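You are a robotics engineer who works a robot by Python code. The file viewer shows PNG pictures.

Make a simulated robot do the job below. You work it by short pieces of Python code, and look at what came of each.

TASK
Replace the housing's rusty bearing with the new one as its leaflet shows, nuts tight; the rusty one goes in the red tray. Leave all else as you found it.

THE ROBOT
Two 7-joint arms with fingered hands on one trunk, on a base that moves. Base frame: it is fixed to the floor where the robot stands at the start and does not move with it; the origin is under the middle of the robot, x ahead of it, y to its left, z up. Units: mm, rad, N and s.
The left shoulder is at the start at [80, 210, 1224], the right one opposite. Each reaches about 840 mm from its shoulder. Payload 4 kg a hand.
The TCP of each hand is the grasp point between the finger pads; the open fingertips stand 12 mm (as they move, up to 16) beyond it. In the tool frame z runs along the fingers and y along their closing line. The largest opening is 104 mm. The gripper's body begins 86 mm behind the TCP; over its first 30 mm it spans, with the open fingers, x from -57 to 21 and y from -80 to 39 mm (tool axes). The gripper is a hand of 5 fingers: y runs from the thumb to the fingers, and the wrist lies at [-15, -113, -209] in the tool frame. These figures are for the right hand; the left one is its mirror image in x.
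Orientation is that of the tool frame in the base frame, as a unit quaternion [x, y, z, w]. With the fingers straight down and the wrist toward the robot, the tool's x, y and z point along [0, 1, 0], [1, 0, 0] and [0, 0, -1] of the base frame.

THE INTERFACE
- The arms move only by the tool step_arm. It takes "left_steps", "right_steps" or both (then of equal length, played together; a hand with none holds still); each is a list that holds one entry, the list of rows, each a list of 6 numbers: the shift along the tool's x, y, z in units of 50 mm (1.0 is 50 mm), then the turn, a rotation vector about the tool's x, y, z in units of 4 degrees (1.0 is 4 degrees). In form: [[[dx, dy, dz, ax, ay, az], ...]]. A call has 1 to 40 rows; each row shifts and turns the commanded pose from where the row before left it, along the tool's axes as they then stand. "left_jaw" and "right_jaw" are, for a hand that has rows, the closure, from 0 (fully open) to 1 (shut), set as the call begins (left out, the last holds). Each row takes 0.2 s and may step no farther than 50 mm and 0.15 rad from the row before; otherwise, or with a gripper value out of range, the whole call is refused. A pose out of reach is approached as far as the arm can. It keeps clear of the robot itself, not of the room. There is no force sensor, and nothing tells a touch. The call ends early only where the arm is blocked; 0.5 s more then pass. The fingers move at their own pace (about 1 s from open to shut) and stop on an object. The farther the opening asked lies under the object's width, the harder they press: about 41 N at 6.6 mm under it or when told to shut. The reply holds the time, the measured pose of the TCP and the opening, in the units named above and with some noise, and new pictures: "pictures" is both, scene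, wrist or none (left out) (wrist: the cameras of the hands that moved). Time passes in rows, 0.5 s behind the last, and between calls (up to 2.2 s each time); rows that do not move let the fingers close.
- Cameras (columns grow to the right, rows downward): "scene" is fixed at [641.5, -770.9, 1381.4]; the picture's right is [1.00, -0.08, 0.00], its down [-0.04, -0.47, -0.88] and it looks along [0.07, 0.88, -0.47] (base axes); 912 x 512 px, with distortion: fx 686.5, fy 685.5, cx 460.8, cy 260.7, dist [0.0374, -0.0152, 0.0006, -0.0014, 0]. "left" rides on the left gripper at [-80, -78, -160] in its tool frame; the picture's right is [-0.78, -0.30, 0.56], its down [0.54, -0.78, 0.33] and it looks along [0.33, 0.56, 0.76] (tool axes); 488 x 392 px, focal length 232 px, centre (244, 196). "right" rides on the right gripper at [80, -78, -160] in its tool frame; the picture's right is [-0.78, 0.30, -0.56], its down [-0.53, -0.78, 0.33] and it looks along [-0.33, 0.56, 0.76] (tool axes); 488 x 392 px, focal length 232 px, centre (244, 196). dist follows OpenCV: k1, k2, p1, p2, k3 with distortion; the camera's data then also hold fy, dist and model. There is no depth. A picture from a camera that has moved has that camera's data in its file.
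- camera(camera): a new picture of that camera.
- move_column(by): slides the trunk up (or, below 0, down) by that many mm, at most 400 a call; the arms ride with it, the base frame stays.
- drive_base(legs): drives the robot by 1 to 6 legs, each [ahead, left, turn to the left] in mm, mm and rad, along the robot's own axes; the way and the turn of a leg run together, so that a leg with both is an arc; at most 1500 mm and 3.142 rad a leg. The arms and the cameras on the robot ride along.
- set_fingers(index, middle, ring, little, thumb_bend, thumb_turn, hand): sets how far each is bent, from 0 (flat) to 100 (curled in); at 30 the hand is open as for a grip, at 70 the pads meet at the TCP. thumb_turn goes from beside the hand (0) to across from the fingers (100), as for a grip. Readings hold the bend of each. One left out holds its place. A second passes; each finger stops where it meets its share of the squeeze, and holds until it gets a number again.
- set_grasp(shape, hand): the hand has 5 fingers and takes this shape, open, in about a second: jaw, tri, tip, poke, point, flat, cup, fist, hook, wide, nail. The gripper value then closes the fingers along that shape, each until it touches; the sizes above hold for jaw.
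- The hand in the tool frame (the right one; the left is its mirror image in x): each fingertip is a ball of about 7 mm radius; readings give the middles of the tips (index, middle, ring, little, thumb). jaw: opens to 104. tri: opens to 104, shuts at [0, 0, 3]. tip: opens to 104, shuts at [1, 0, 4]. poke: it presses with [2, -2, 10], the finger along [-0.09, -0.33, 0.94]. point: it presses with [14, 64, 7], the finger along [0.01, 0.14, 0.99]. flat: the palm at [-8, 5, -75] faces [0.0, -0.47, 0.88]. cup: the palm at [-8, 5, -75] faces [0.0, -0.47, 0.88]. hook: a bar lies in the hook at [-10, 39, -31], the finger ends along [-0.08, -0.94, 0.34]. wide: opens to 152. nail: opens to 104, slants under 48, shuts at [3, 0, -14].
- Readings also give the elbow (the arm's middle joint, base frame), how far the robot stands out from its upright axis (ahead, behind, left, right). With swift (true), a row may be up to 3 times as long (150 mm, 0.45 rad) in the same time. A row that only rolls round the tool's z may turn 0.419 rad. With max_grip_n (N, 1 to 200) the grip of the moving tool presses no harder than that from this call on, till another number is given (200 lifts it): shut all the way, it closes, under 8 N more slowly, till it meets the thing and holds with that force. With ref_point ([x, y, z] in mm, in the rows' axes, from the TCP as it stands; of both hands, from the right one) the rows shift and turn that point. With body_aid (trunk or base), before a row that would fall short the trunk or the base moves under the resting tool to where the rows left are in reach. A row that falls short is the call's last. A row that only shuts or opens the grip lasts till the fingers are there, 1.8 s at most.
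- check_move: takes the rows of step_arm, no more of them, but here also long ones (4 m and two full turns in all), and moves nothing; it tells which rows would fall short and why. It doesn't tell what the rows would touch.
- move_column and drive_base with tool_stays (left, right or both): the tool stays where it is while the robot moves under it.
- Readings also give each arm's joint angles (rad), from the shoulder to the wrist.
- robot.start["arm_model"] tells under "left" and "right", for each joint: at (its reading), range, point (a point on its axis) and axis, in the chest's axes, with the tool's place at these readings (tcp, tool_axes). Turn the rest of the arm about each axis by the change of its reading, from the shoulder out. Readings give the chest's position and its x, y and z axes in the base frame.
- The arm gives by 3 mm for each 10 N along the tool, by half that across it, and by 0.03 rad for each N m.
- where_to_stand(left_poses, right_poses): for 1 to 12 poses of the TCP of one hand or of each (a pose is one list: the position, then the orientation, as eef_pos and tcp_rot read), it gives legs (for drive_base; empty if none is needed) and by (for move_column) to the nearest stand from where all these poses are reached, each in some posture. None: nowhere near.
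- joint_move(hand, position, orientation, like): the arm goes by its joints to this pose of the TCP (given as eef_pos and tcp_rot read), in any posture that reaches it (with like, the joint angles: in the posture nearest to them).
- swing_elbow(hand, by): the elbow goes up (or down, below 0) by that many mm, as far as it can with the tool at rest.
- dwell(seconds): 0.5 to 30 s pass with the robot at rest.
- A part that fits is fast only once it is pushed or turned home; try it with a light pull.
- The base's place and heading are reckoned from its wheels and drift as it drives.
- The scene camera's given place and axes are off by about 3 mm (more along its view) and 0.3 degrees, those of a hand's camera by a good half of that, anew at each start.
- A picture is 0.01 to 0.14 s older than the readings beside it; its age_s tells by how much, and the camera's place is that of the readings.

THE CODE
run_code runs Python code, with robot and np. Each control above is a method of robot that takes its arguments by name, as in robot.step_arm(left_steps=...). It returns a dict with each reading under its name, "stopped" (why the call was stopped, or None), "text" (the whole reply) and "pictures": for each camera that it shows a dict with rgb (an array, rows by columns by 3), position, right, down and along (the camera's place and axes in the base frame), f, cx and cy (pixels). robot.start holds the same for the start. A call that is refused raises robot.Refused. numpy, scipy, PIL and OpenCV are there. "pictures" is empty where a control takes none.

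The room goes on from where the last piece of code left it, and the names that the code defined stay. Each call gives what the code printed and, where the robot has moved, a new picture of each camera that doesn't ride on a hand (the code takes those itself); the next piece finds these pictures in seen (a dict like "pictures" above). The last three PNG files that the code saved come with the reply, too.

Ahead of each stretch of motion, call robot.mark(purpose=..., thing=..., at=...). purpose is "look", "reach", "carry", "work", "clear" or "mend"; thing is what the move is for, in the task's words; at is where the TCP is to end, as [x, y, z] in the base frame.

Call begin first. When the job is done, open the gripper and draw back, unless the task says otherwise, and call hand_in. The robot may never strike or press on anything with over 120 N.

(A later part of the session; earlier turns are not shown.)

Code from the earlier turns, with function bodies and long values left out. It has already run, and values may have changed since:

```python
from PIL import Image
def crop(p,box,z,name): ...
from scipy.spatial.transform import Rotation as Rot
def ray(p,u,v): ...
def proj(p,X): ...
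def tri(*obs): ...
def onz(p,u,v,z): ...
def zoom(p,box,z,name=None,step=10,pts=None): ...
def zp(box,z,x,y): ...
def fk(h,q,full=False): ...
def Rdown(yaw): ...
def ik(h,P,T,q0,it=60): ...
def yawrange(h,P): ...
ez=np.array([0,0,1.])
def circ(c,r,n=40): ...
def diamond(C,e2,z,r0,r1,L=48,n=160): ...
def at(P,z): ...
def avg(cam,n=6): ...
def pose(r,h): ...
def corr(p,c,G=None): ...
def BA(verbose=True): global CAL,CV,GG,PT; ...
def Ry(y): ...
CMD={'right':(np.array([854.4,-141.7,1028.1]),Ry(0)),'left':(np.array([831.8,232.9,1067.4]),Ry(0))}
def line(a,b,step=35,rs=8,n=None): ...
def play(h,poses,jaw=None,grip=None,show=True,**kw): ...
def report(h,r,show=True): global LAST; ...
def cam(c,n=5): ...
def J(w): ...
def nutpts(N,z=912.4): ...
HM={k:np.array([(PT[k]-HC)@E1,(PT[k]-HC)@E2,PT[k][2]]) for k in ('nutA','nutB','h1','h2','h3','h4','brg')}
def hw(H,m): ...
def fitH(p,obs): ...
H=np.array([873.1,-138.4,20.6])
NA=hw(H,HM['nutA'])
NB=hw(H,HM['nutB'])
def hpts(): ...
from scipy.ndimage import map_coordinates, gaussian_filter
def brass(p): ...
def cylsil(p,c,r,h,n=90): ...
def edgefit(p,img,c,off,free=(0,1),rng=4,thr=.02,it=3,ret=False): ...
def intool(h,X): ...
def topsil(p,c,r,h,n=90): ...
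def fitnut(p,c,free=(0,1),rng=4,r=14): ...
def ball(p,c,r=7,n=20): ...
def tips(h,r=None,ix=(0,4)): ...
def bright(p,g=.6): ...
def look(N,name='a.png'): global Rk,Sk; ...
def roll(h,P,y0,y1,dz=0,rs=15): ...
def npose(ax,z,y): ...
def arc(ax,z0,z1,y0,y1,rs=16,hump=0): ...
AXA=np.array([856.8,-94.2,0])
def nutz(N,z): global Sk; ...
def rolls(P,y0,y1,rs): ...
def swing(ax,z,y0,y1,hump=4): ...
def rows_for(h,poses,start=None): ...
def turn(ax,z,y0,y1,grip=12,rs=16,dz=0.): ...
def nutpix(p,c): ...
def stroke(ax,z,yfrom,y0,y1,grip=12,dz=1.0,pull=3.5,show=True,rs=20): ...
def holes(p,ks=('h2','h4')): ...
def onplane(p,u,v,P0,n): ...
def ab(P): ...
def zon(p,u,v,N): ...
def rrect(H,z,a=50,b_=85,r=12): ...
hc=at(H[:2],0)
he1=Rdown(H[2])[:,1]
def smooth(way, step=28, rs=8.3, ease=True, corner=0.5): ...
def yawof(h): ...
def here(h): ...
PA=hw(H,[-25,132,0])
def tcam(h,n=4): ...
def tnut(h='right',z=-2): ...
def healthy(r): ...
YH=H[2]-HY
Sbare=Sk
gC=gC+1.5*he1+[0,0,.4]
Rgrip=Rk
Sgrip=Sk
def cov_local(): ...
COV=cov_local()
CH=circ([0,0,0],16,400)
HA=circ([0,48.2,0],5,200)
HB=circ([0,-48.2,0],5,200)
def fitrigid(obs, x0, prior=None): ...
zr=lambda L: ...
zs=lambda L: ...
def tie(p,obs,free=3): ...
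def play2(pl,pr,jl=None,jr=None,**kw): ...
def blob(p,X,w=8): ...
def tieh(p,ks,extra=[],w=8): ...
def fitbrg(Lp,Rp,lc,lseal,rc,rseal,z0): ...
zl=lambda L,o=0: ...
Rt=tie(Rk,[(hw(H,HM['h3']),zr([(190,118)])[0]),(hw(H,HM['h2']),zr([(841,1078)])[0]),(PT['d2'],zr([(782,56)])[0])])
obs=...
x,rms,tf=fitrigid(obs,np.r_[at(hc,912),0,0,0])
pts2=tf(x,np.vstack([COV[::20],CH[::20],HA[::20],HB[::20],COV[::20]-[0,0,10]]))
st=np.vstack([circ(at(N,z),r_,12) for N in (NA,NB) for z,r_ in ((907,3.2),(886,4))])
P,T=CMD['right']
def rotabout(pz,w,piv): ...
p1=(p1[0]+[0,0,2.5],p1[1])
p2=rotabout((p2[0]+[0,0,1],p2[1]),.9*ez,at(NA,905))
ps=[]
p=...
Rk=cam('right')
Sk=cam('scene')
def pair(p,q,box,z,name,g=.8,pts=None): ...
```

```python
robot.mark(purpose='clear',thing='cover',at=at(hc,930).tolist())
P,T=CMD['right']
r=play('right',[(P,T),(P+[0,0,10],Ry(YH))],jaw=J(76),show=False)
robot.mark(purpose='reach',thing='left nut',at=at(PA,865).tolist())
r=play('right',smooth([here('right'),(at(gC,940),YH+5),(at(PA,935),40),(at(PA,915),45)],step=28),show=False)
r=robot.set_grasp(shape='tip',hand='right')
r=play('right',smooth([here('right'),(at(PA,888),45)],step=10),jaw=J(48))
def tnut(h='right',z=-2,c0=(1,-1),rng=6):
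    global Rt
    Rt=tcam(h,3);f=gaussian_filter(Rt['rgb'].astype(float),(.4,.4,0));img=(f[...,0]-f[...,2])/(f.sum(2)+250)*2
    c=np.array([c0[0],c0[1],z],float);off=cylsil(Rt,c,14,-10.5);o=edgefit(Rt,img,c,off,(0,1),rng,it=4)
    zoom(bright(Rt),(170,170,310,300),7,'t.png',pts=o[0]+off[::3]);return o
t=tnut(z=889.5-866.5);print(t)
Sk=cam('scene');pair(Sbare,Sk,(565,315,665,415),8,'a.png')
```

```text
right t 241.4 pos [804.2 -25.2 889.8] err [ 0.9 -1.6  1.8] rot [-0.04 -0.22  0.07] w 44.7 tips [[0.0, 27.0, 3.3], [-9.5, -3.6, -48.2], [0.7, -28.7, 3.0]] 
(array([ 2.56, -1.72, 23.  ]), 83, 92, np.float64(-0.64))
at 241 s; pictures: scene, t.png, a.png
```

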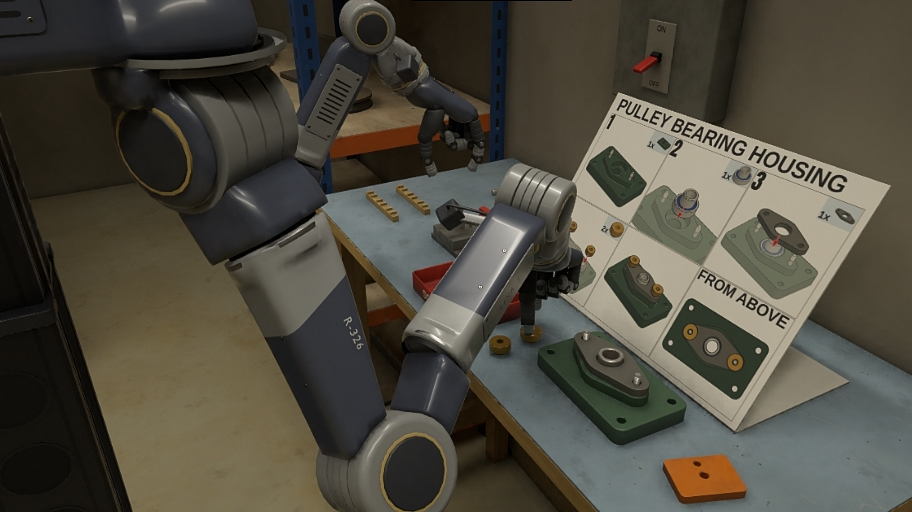

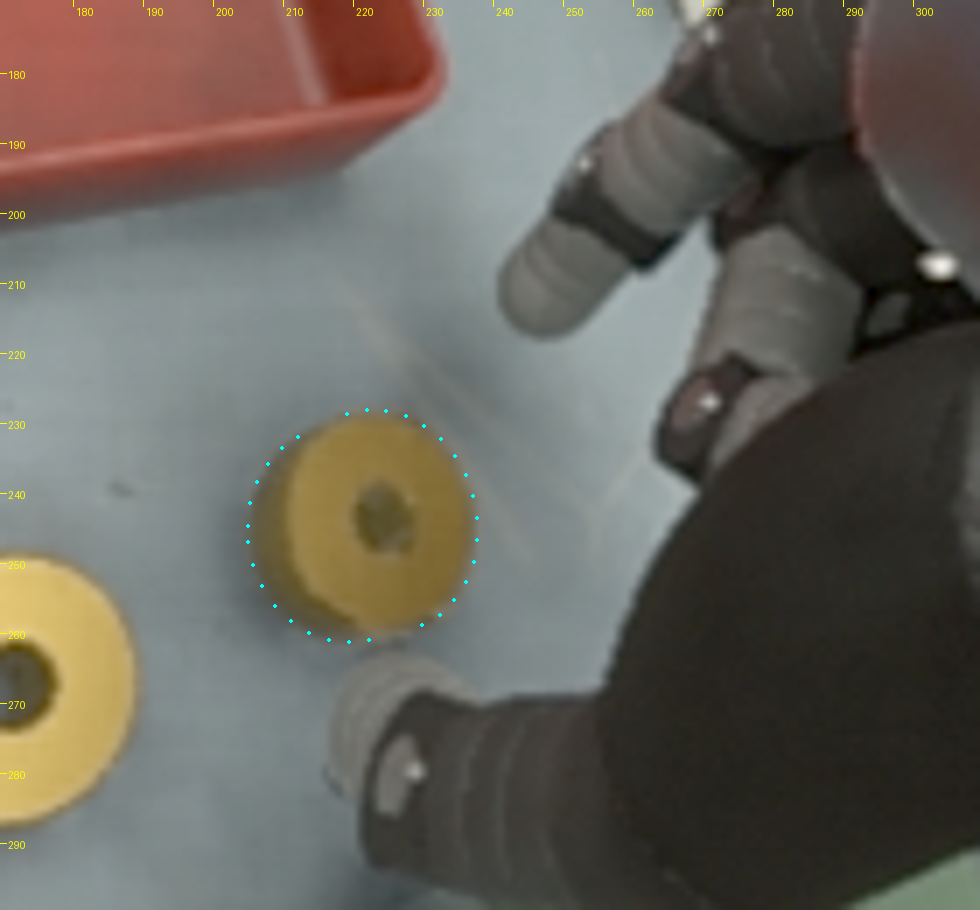

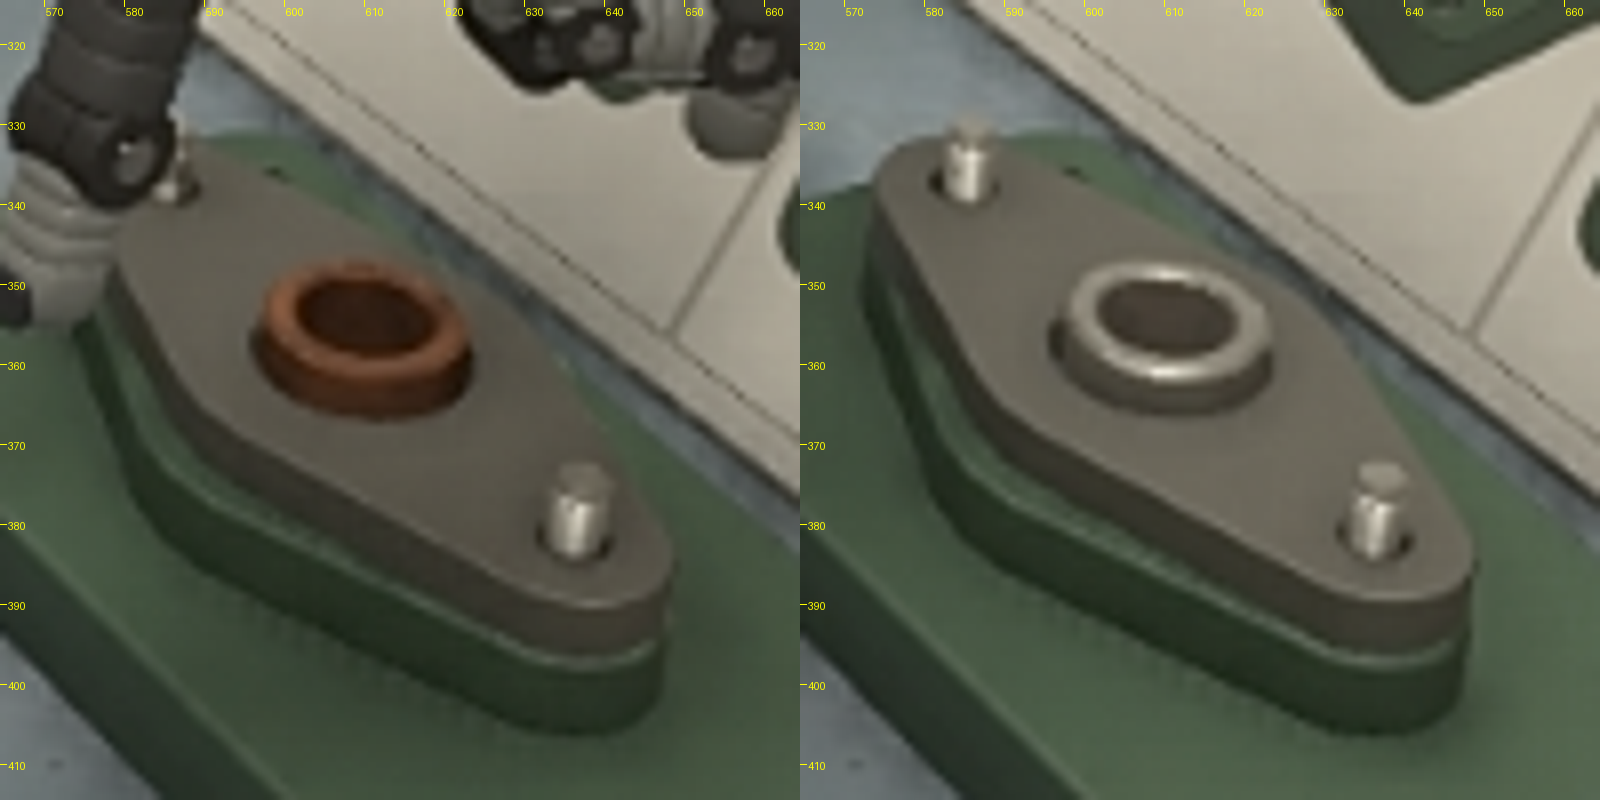

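```python
P,T=CMD['right'];d=T@np.r_[t[0][:2]-[1.2,-.5],0]
gA=at(P+d,863.2)
r=play('right',smooth([here('right'),(at(gA,880),45),(gA,45)],step=10))
t=tnut(z=-2);print(t)
```

```text
right t 242.6 pos [802.6 -24.9 864.2] err [ 1.1 -0.6  1. ] rot [-0.04 -0.22  0.07] w 47.7 tips [[-0.1, 31.4, 3.9], [-8.6, -3.8, -46.9], [-0.4, -31.6, 2.9]] 
(array([ 1.54, -0.13, -2.  ]), 73, 92, np.float64(-0.69))
at 243 s; pictures: scene, t.png
```

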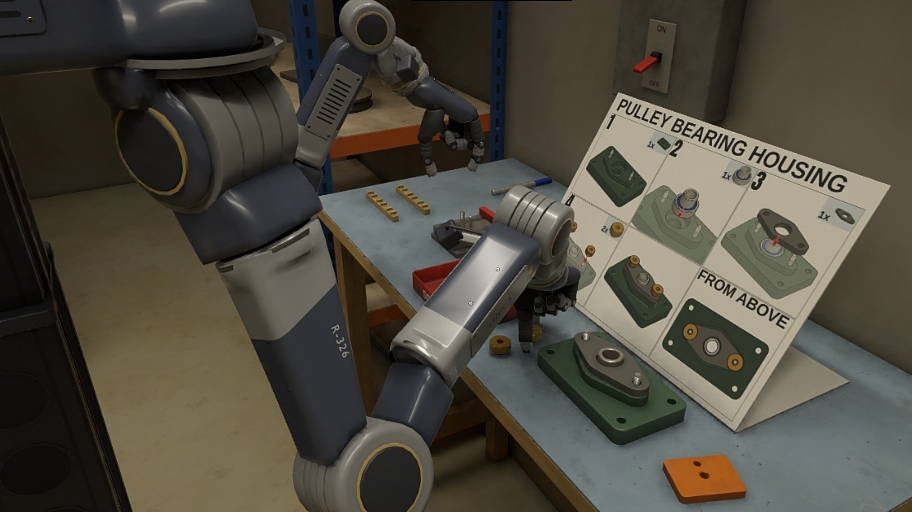

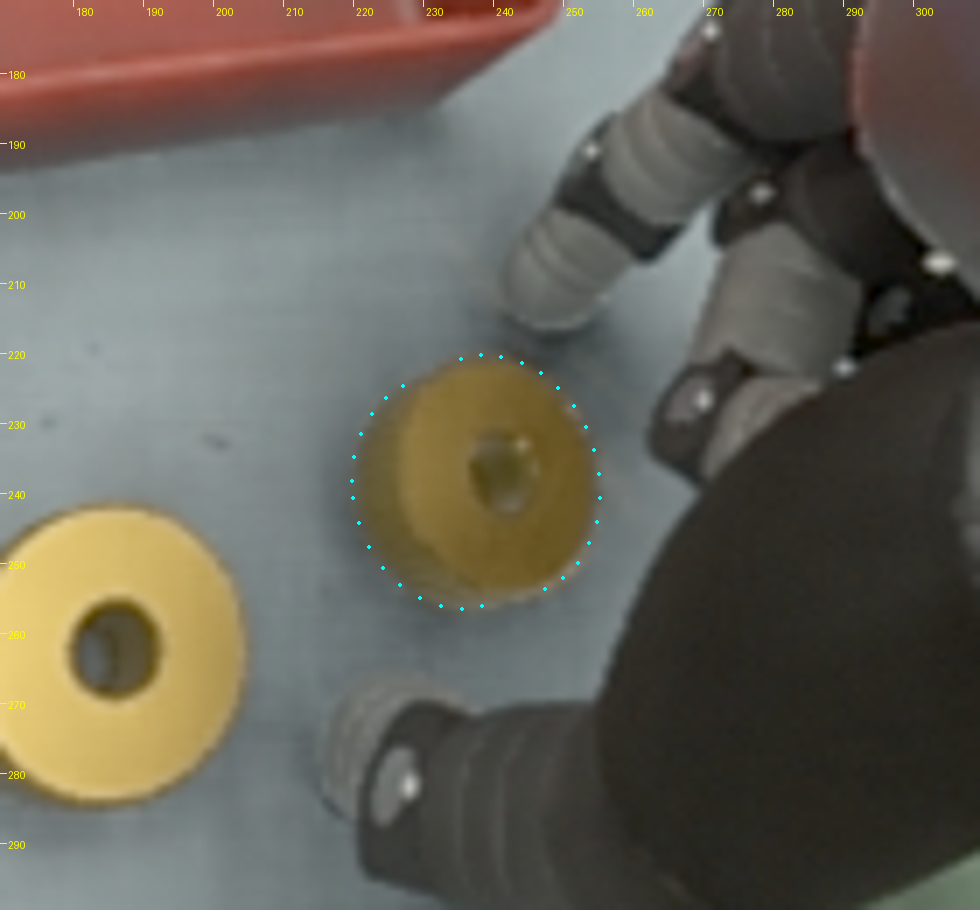

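```python
robot.mark(purpose='carry',thing='left nut',at=at(NA,917).tolist())
T=Ry(45)
r=play('right',[(gA,T),(gA+[0,0,5],T),(gA+[0,0,14],T)],jaw=1,grip=12)
t=tnut(z=-2);print(t);assert healthy(r)
hA=at(AXA,922.5)-Ry(100)@np.array([1,-.5,0])
r=play('right',smooth([here('right'),(at(gA,942),58),(at(hA,942),95),(hA,100)],step=22))
t=tnut(z=-2);print(t)
Rk=cam('right');Sk=cam('scene')
zoom(bright(Sk,.8),(560,295,620,350),16,'a.png');zoom(bright(Rk),(170,180,290,300),8,'b.png')
```

```text
right t 244.9 pos [801.7 -23.5 878.9] err [0.2 0.8 1.7] rot [ 0.09 -0.13  0.07] w 21.2 tips [[-0.4, 15.7, 4.8], [-9.3, -2.7, -56.8], [0.3, -20.6, 3.6]] 
(array([ 1.42, -2.43, -2.  ]), 68, 92, np.float64(-0.86))
right t 247.1 pos [859.8 -92.6 923.4] err [2.4 0.6 0.9] rot [ 0.26  0.32 -0.15] w 21.2 tips [[-0.4, 15.7, 4.8], [-8.7, -1.8, -58.1], [0.3, -20.6, 3.6]] 
(array([ 1.44, -2.63, -2.  ]), 64, 92, np.float64(-0.85))
at 247 s; pictures: scene, t.png, a.png, b.png
```

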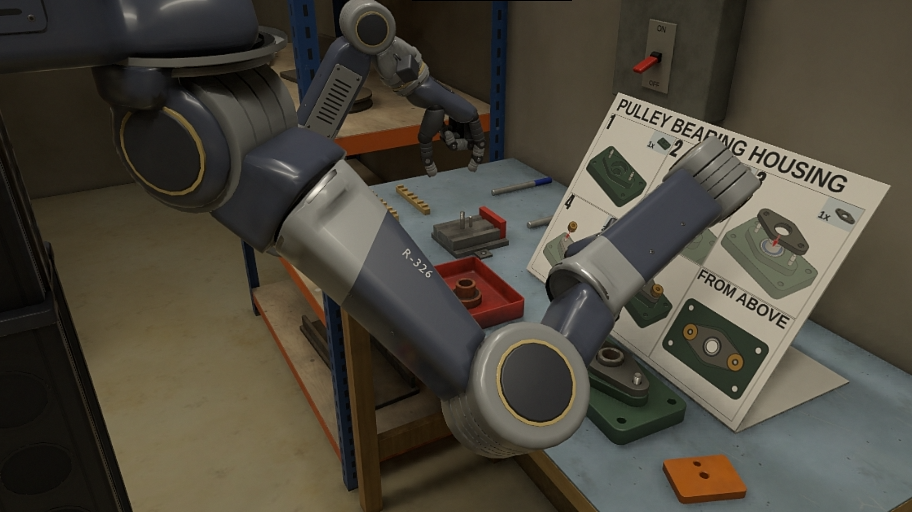

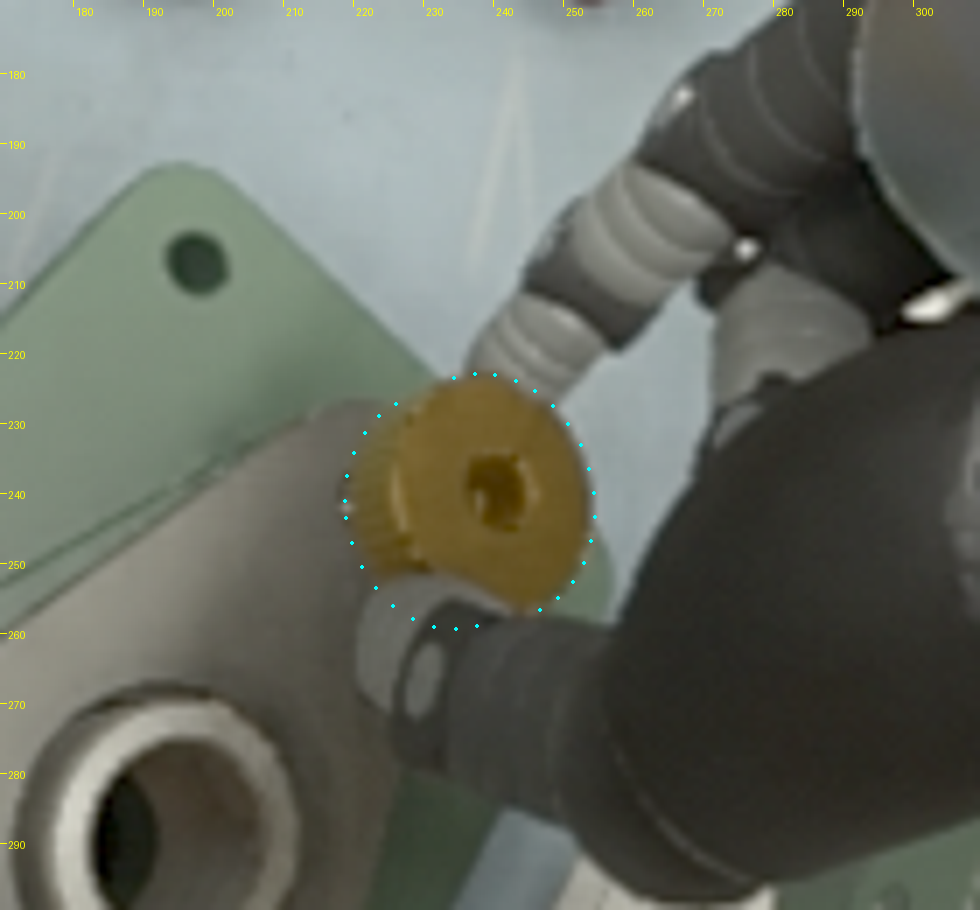

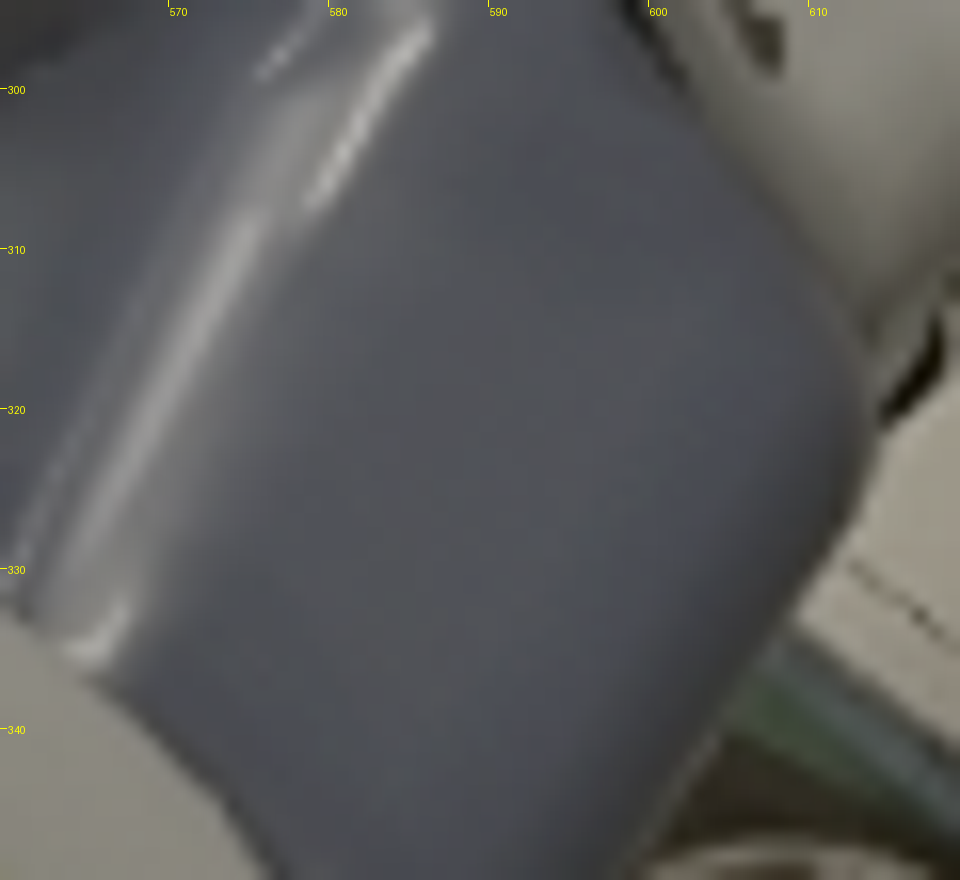

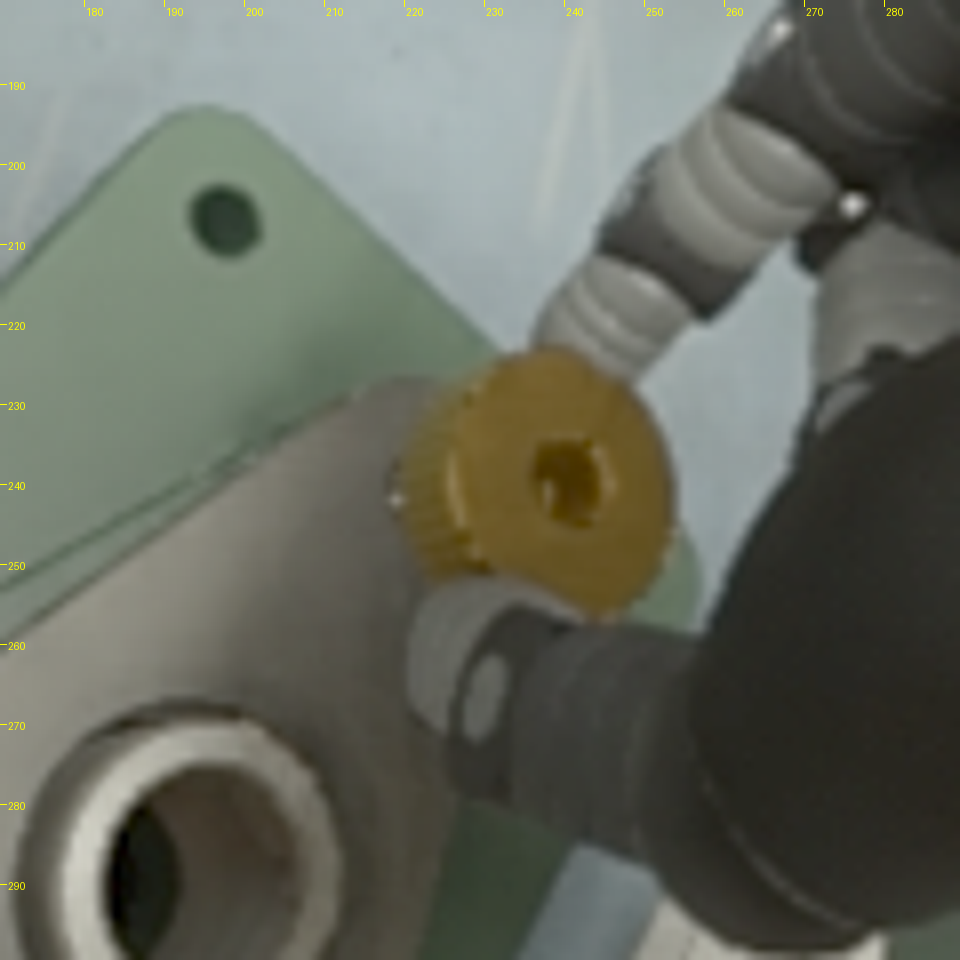

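```python
def stud_in_tool(h1px,ztcp,yaw,N=NA,k='h1'):
    Xh=onz(Rt,*h1px,ztcp-871.8);return (Xh+Ry(yaw).T@(at(N,0)-at(hw(H,HM[k]),0)))[:2]
for h1px,npx,zt_,zn_ in (((203.2,206.3),(241.2,238.7),913.8,913.5),((201.2,207.3),(240.2,238.7),916.5,916.3),((201.2,207.5),(241.2,237),919.7,921)):
    print('ref nut-stud',(onz(Rt,*npx,zt_-zn_)[:2]-stud_in_tool(h1px,zt_,100)).round(1))
h1px=blob(Rk,hw(H,HM['h1']));npx=zp((170,180),8,572,480)
print('now',h1px,npx,(onz(Rt,*npx,-1.7)[:2]-stud_in_tool(h1px,923.6,100)).round(1))
Rq=tie(Rk,[(hw(H,HM['h1']),h1px),(at(hc,902.6),np.array(zp((170,180),8,207,872)))])
zt_=923.6+Rq['position'][2]-Rk['position'][2];n=onz(Rq,*npx,zt_+1.7);print('world',ab(n),'tool',(Ry(100).T@(n-NA))[:2].round(1))
Lk=cam('left');zoom(bright(Lk),(0,0,488,392),3,'a.png',step=20,pts=at(NA,907))
```

```text
ref nut-stud [-0.6  0.1]
ref nut-stud [-0.3  0.3]
ref nut-stud [ 0.9 -0.2]
now [197.68496375 207.16683928] (241.0, 239.5) [-1.9 -2.6]
tie [-0.1  0.8 -0.3] 0.3
world [  2.4  45.4 925. ] tool [-1.9 -3.2]
at 247 s; pictures: a.png
```

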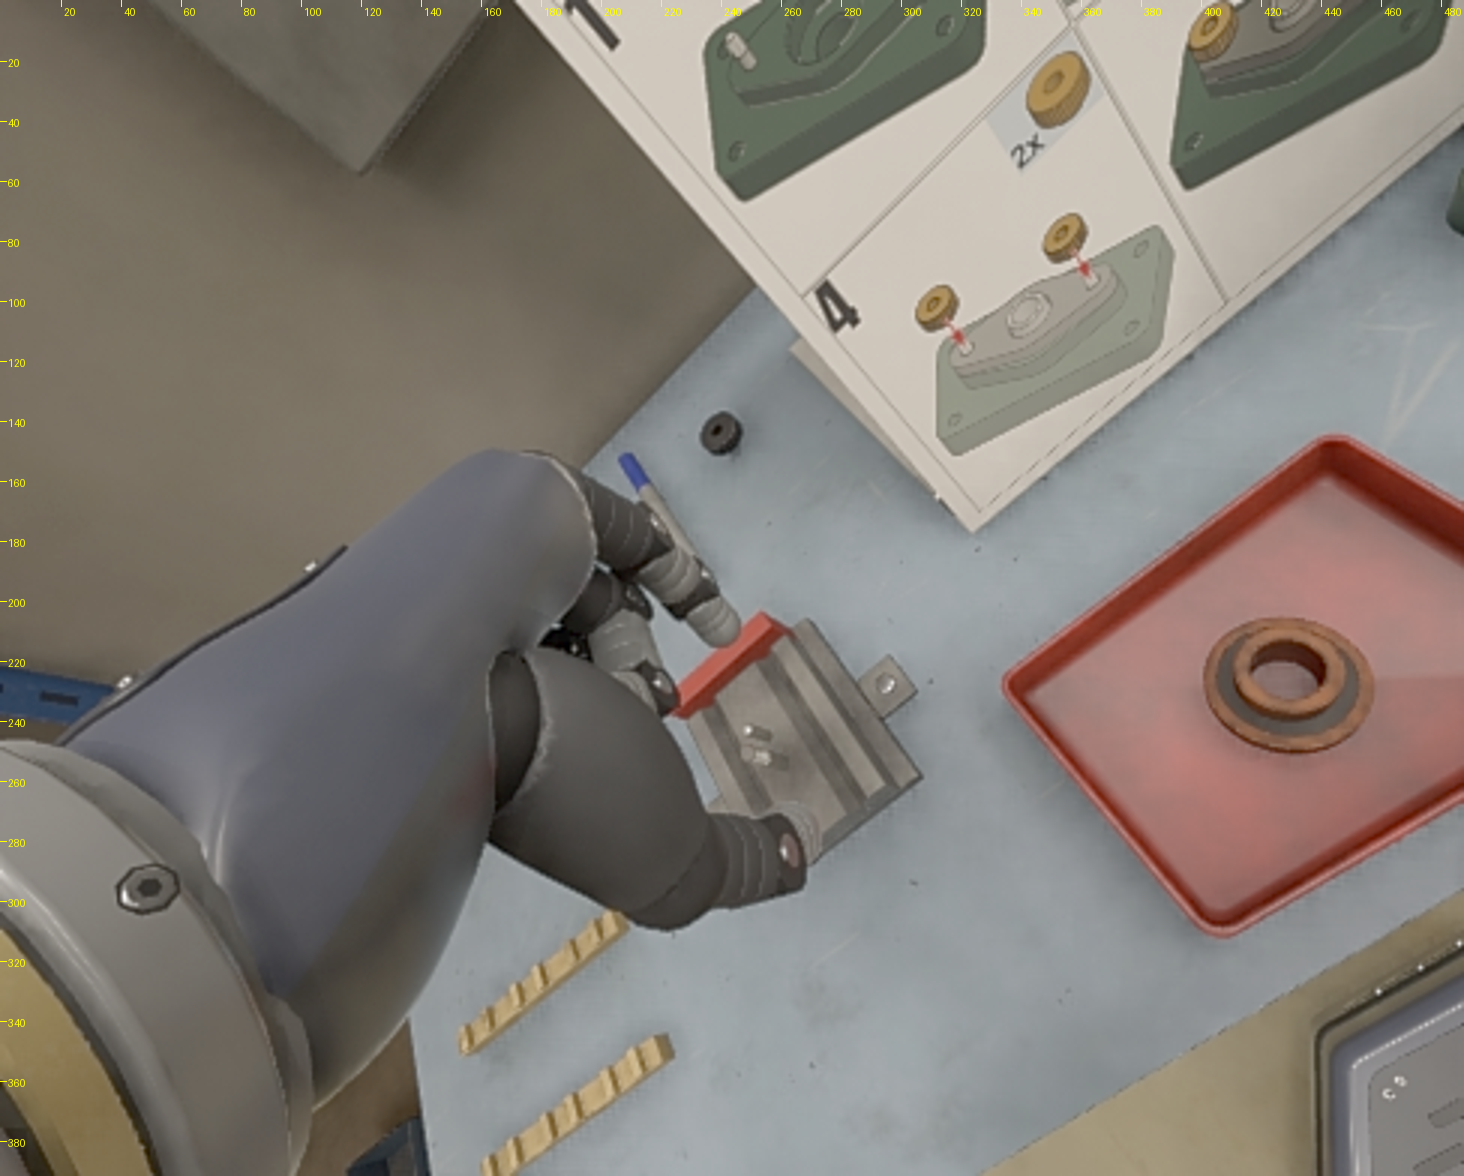

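```python
P,T=CMD['right'];P1=P+T@[1.6,2.9,0]
r=play('right',[(P1-[0,0,.5],T),(P1-[0,0,2],T)])
def measure(N,k,yaw,zn=-1.7,bias=(-.3,.2)):
    global Rk
    t=tnut(z=zn);Rk=cam('right');zt_=(pose(LAST,'right')[0][2]+Rk['position'][2]-160+CMD['right'][0][2]+1.2)/3
    hp=blob(Rk,hw(H,HM[k]),w=9);st=stud_in_tool(hp,zt_,yaw,N,k);print('hole px',hp.round(1),'ztcp',round(zt_,1),'nut',t[0],'stud',st.round(1),'nut-stud',(t[0][:2]-st).round(1))
    zoom(bright(Rk),(170,180,290,300),8,'b.png');return st,t[0]
st,n=measure(NA,'h1',100)
```

```text
right t 247.8 pos [855.  -92.1 920.7] err [ 0.6 -0.4  0.2] rot [ 0.01  0.36 -0.15] w 21.2 tips [[-0.4, 15.7, 4.8], [-8.7, -1.8, -58.1], [0.3, -20.6, 3.6]] 
hole px [199.  209.9] ztcp 920.5 nut [ 1.36 -2.58 -1.7 ] stud [ 1.1 -2.7] nut-stud [0.2 0.1]
at 248 s; pictures: scene, t.png, b.png
```

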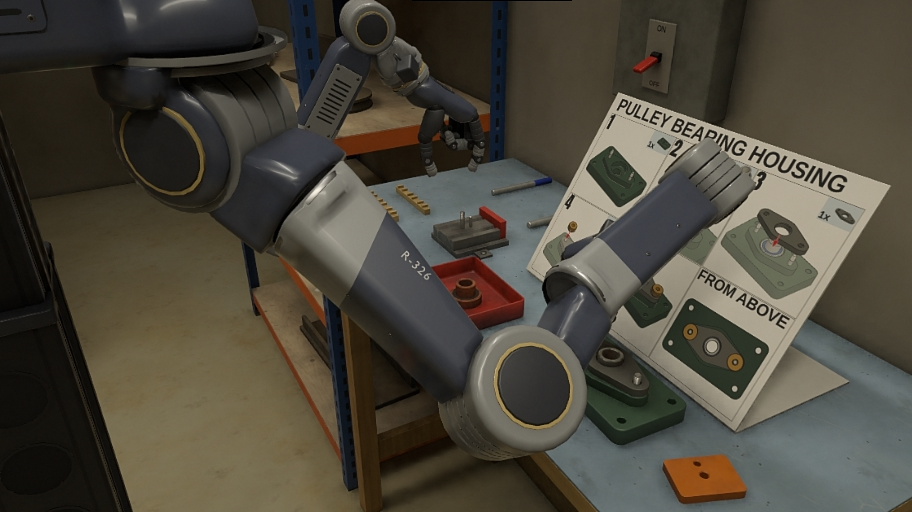

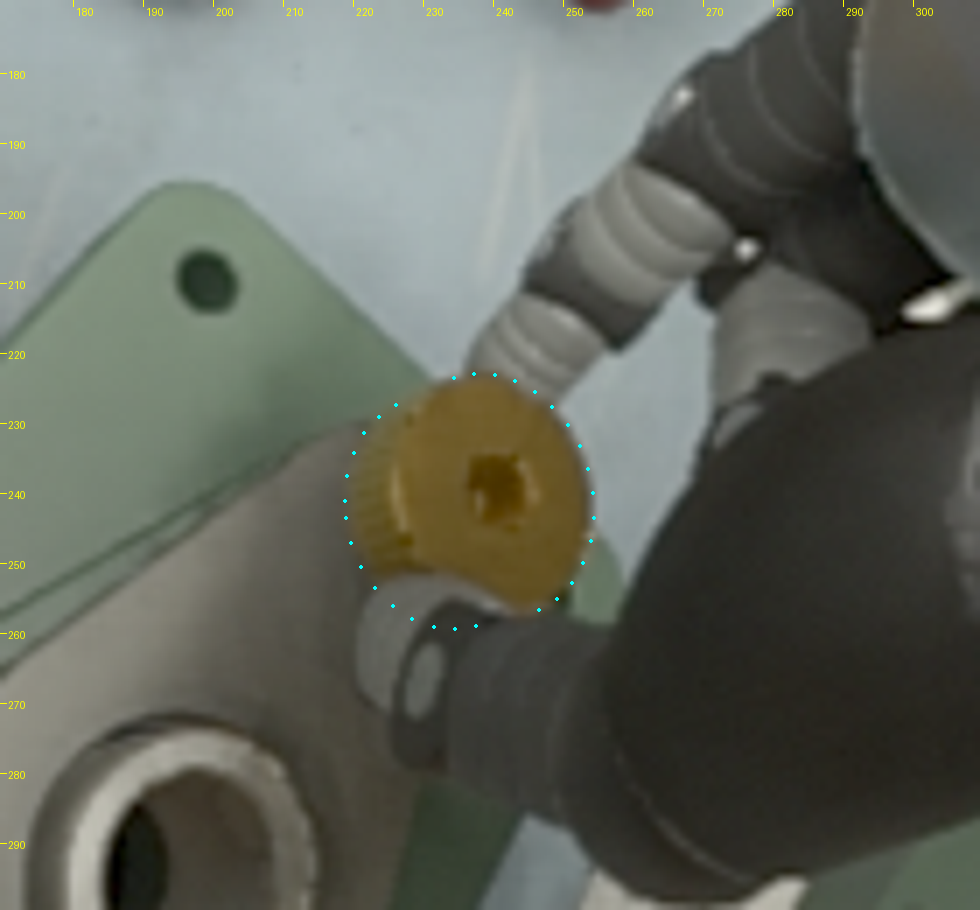

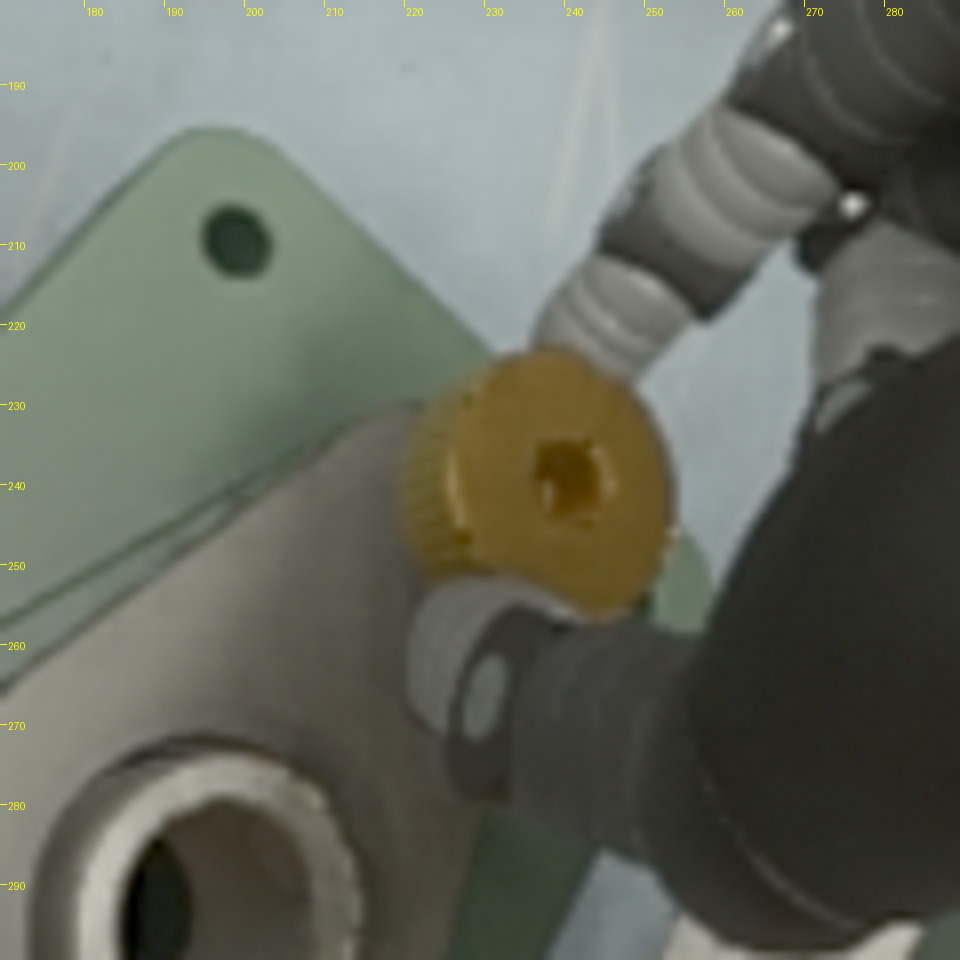

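```python
robot.mark(purpose='work',thing='left nut',at=at(NA,915).tolist())
P,T=CMD['right']
r=play('right',[(at(P,z),T) for z in (918.8,917,915.3,913.8)])
st,n=measure(NA,'h1',100)
```

```text
right t 248.8 pos [855.9 -91.7 916.7] err [ 1.5 -0.   2.9] rot [ 0.26  0.32 -0.15] w 21.3 tips [[-0.4, 15.7, 4.8], [-8.7, -1.8, -58.1], [0.3, -20.6, 3.6]] 
hole px [200.8 208.6] ztcp 915.6 nut [ 1.15 -2.1  -1.7 ] stud [ 1.2 -3. ] nut-stud [-0.1  0.9]
at 249 s; pictures: scene, t.png, b.png
```

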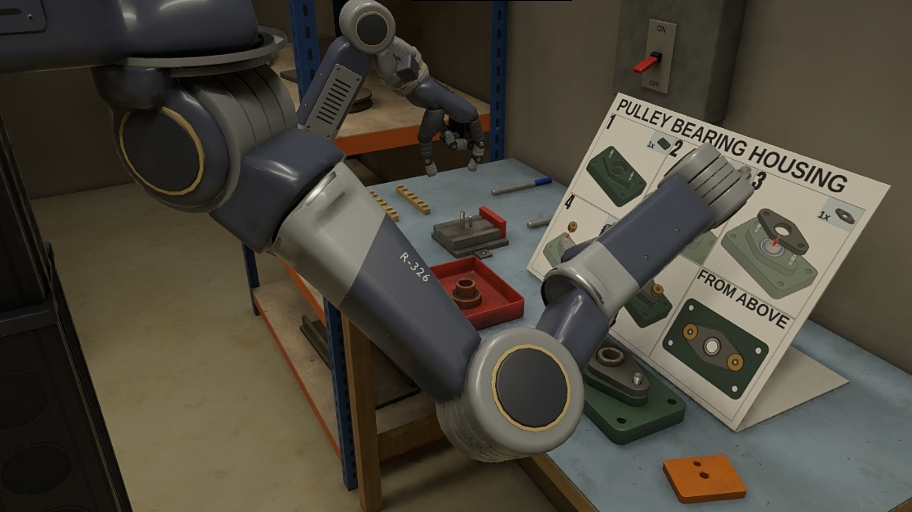

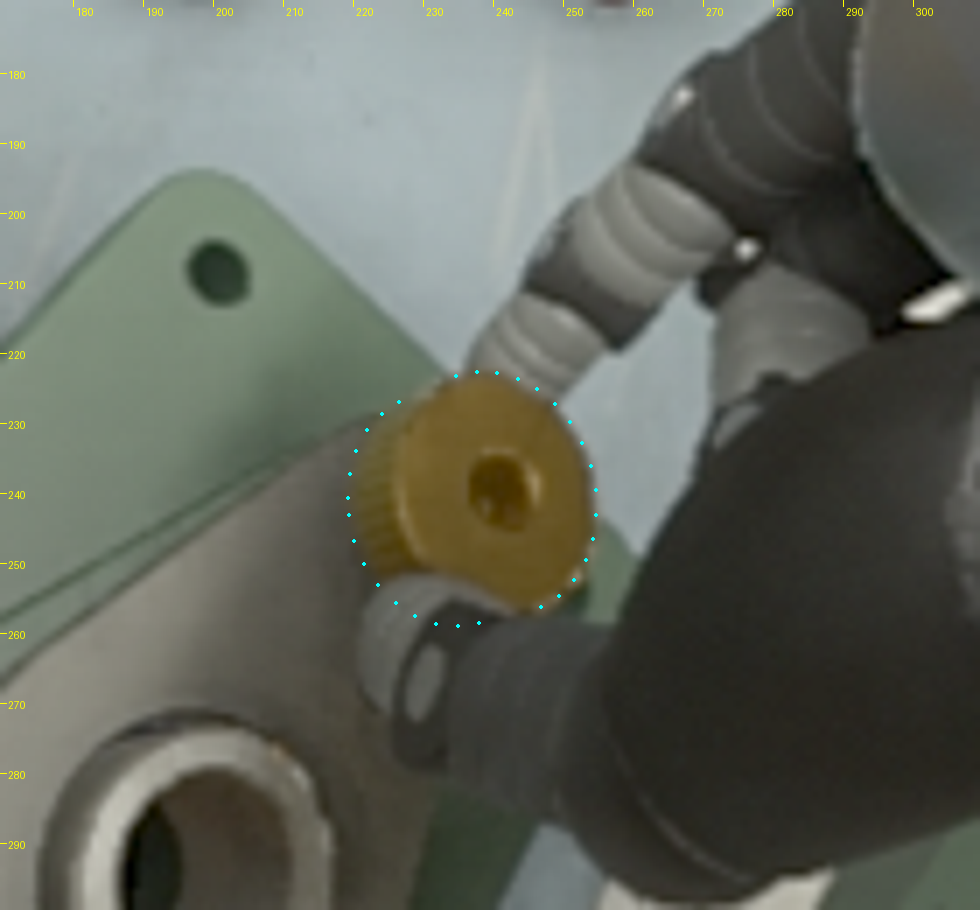

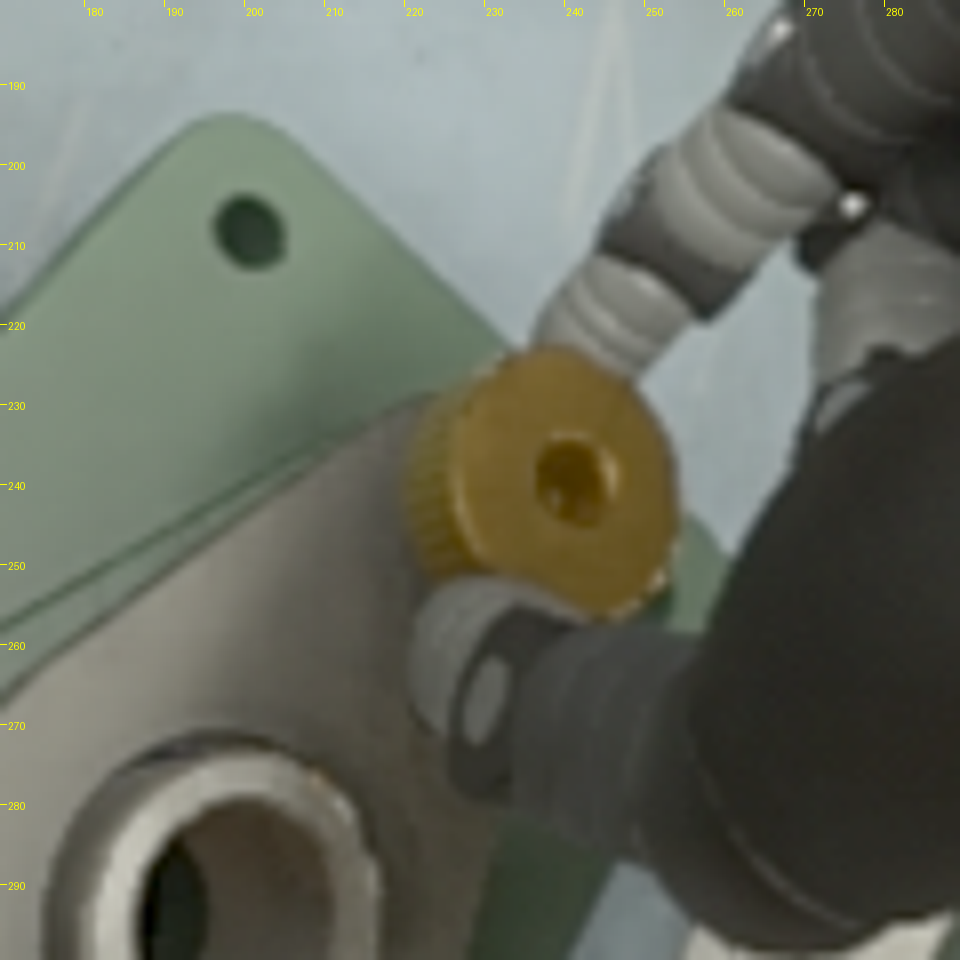

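```python
def startthread(y0,y1,ecc,ax_end):
    P,T=CMD['right'];e=np.r_[ecc,0];ax=P+T@e;n=int(np.ceil(abs(y1-y0)/8.4));ps=[]
    for k in range(1,n+1):
        s=k/n;Tk=Ry(y0+(y1-y0)*s);a=at(ax,0)*(1-s)+at(ax_end,0)*s
        ps.append((at(a,P[2]-.8*s)-Tk@e,Tk))
    return ps
ps=startthread(100,-115,np.array([1.2,-2.2]),AXA)
r=play('right',ps);z0=pose(r,'right')[0][2];Sk=cam('scene');Sa=Sk;print(tnut(),fitnut(Sk,at(NA,917),(2,),rng=3))
P,T=CMD['right'];r=play('right',[(P+[0,0,3],T),(P+[0,0,6],T)])
Sk=cam('scene');print(tnut(),fitnut(Sk,at(NA,917),(2,),rng=3));pair(Sa,Sk,(560,300,620,360),13,'a.png')
```

```text
right t 254.7 pos [855.2 -94.6 915.2] err [-0.3  1.8  2.2] rot [-0.11  0.12 -0.32] w 21.3 tips [[-0.4, 15.7, 4.8], [-8.7, -1.8, -58.1], [-1.5, -21.3, 2.4]] 
(array([ 1.8 , -3.15, -2.  ]), 74, 92, np.float64(-0.3)) (array([856.07, -93.35, 916.13]), 22, 92, np.float64(-0.63))
right t 255.4 pos [855.7 -94.3 917.6] err [ 0.2  2.1 -1.4] rot [0.01 0.46 0.02] w 19.3 tips [[-0.4, 15.7, 4.8], [-8.7, -1.8, -58.1], [0.3, -20.7, 2.5]] 
(array([ 2.87, -3.86, -2.  ]), 69, 92, np.float64(-0.51)) (array([856.07, -93.35, 916.02]), 30, 92, np.float64(-0.59))
at 255 s; pictures: scene, t.png, a.png
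```

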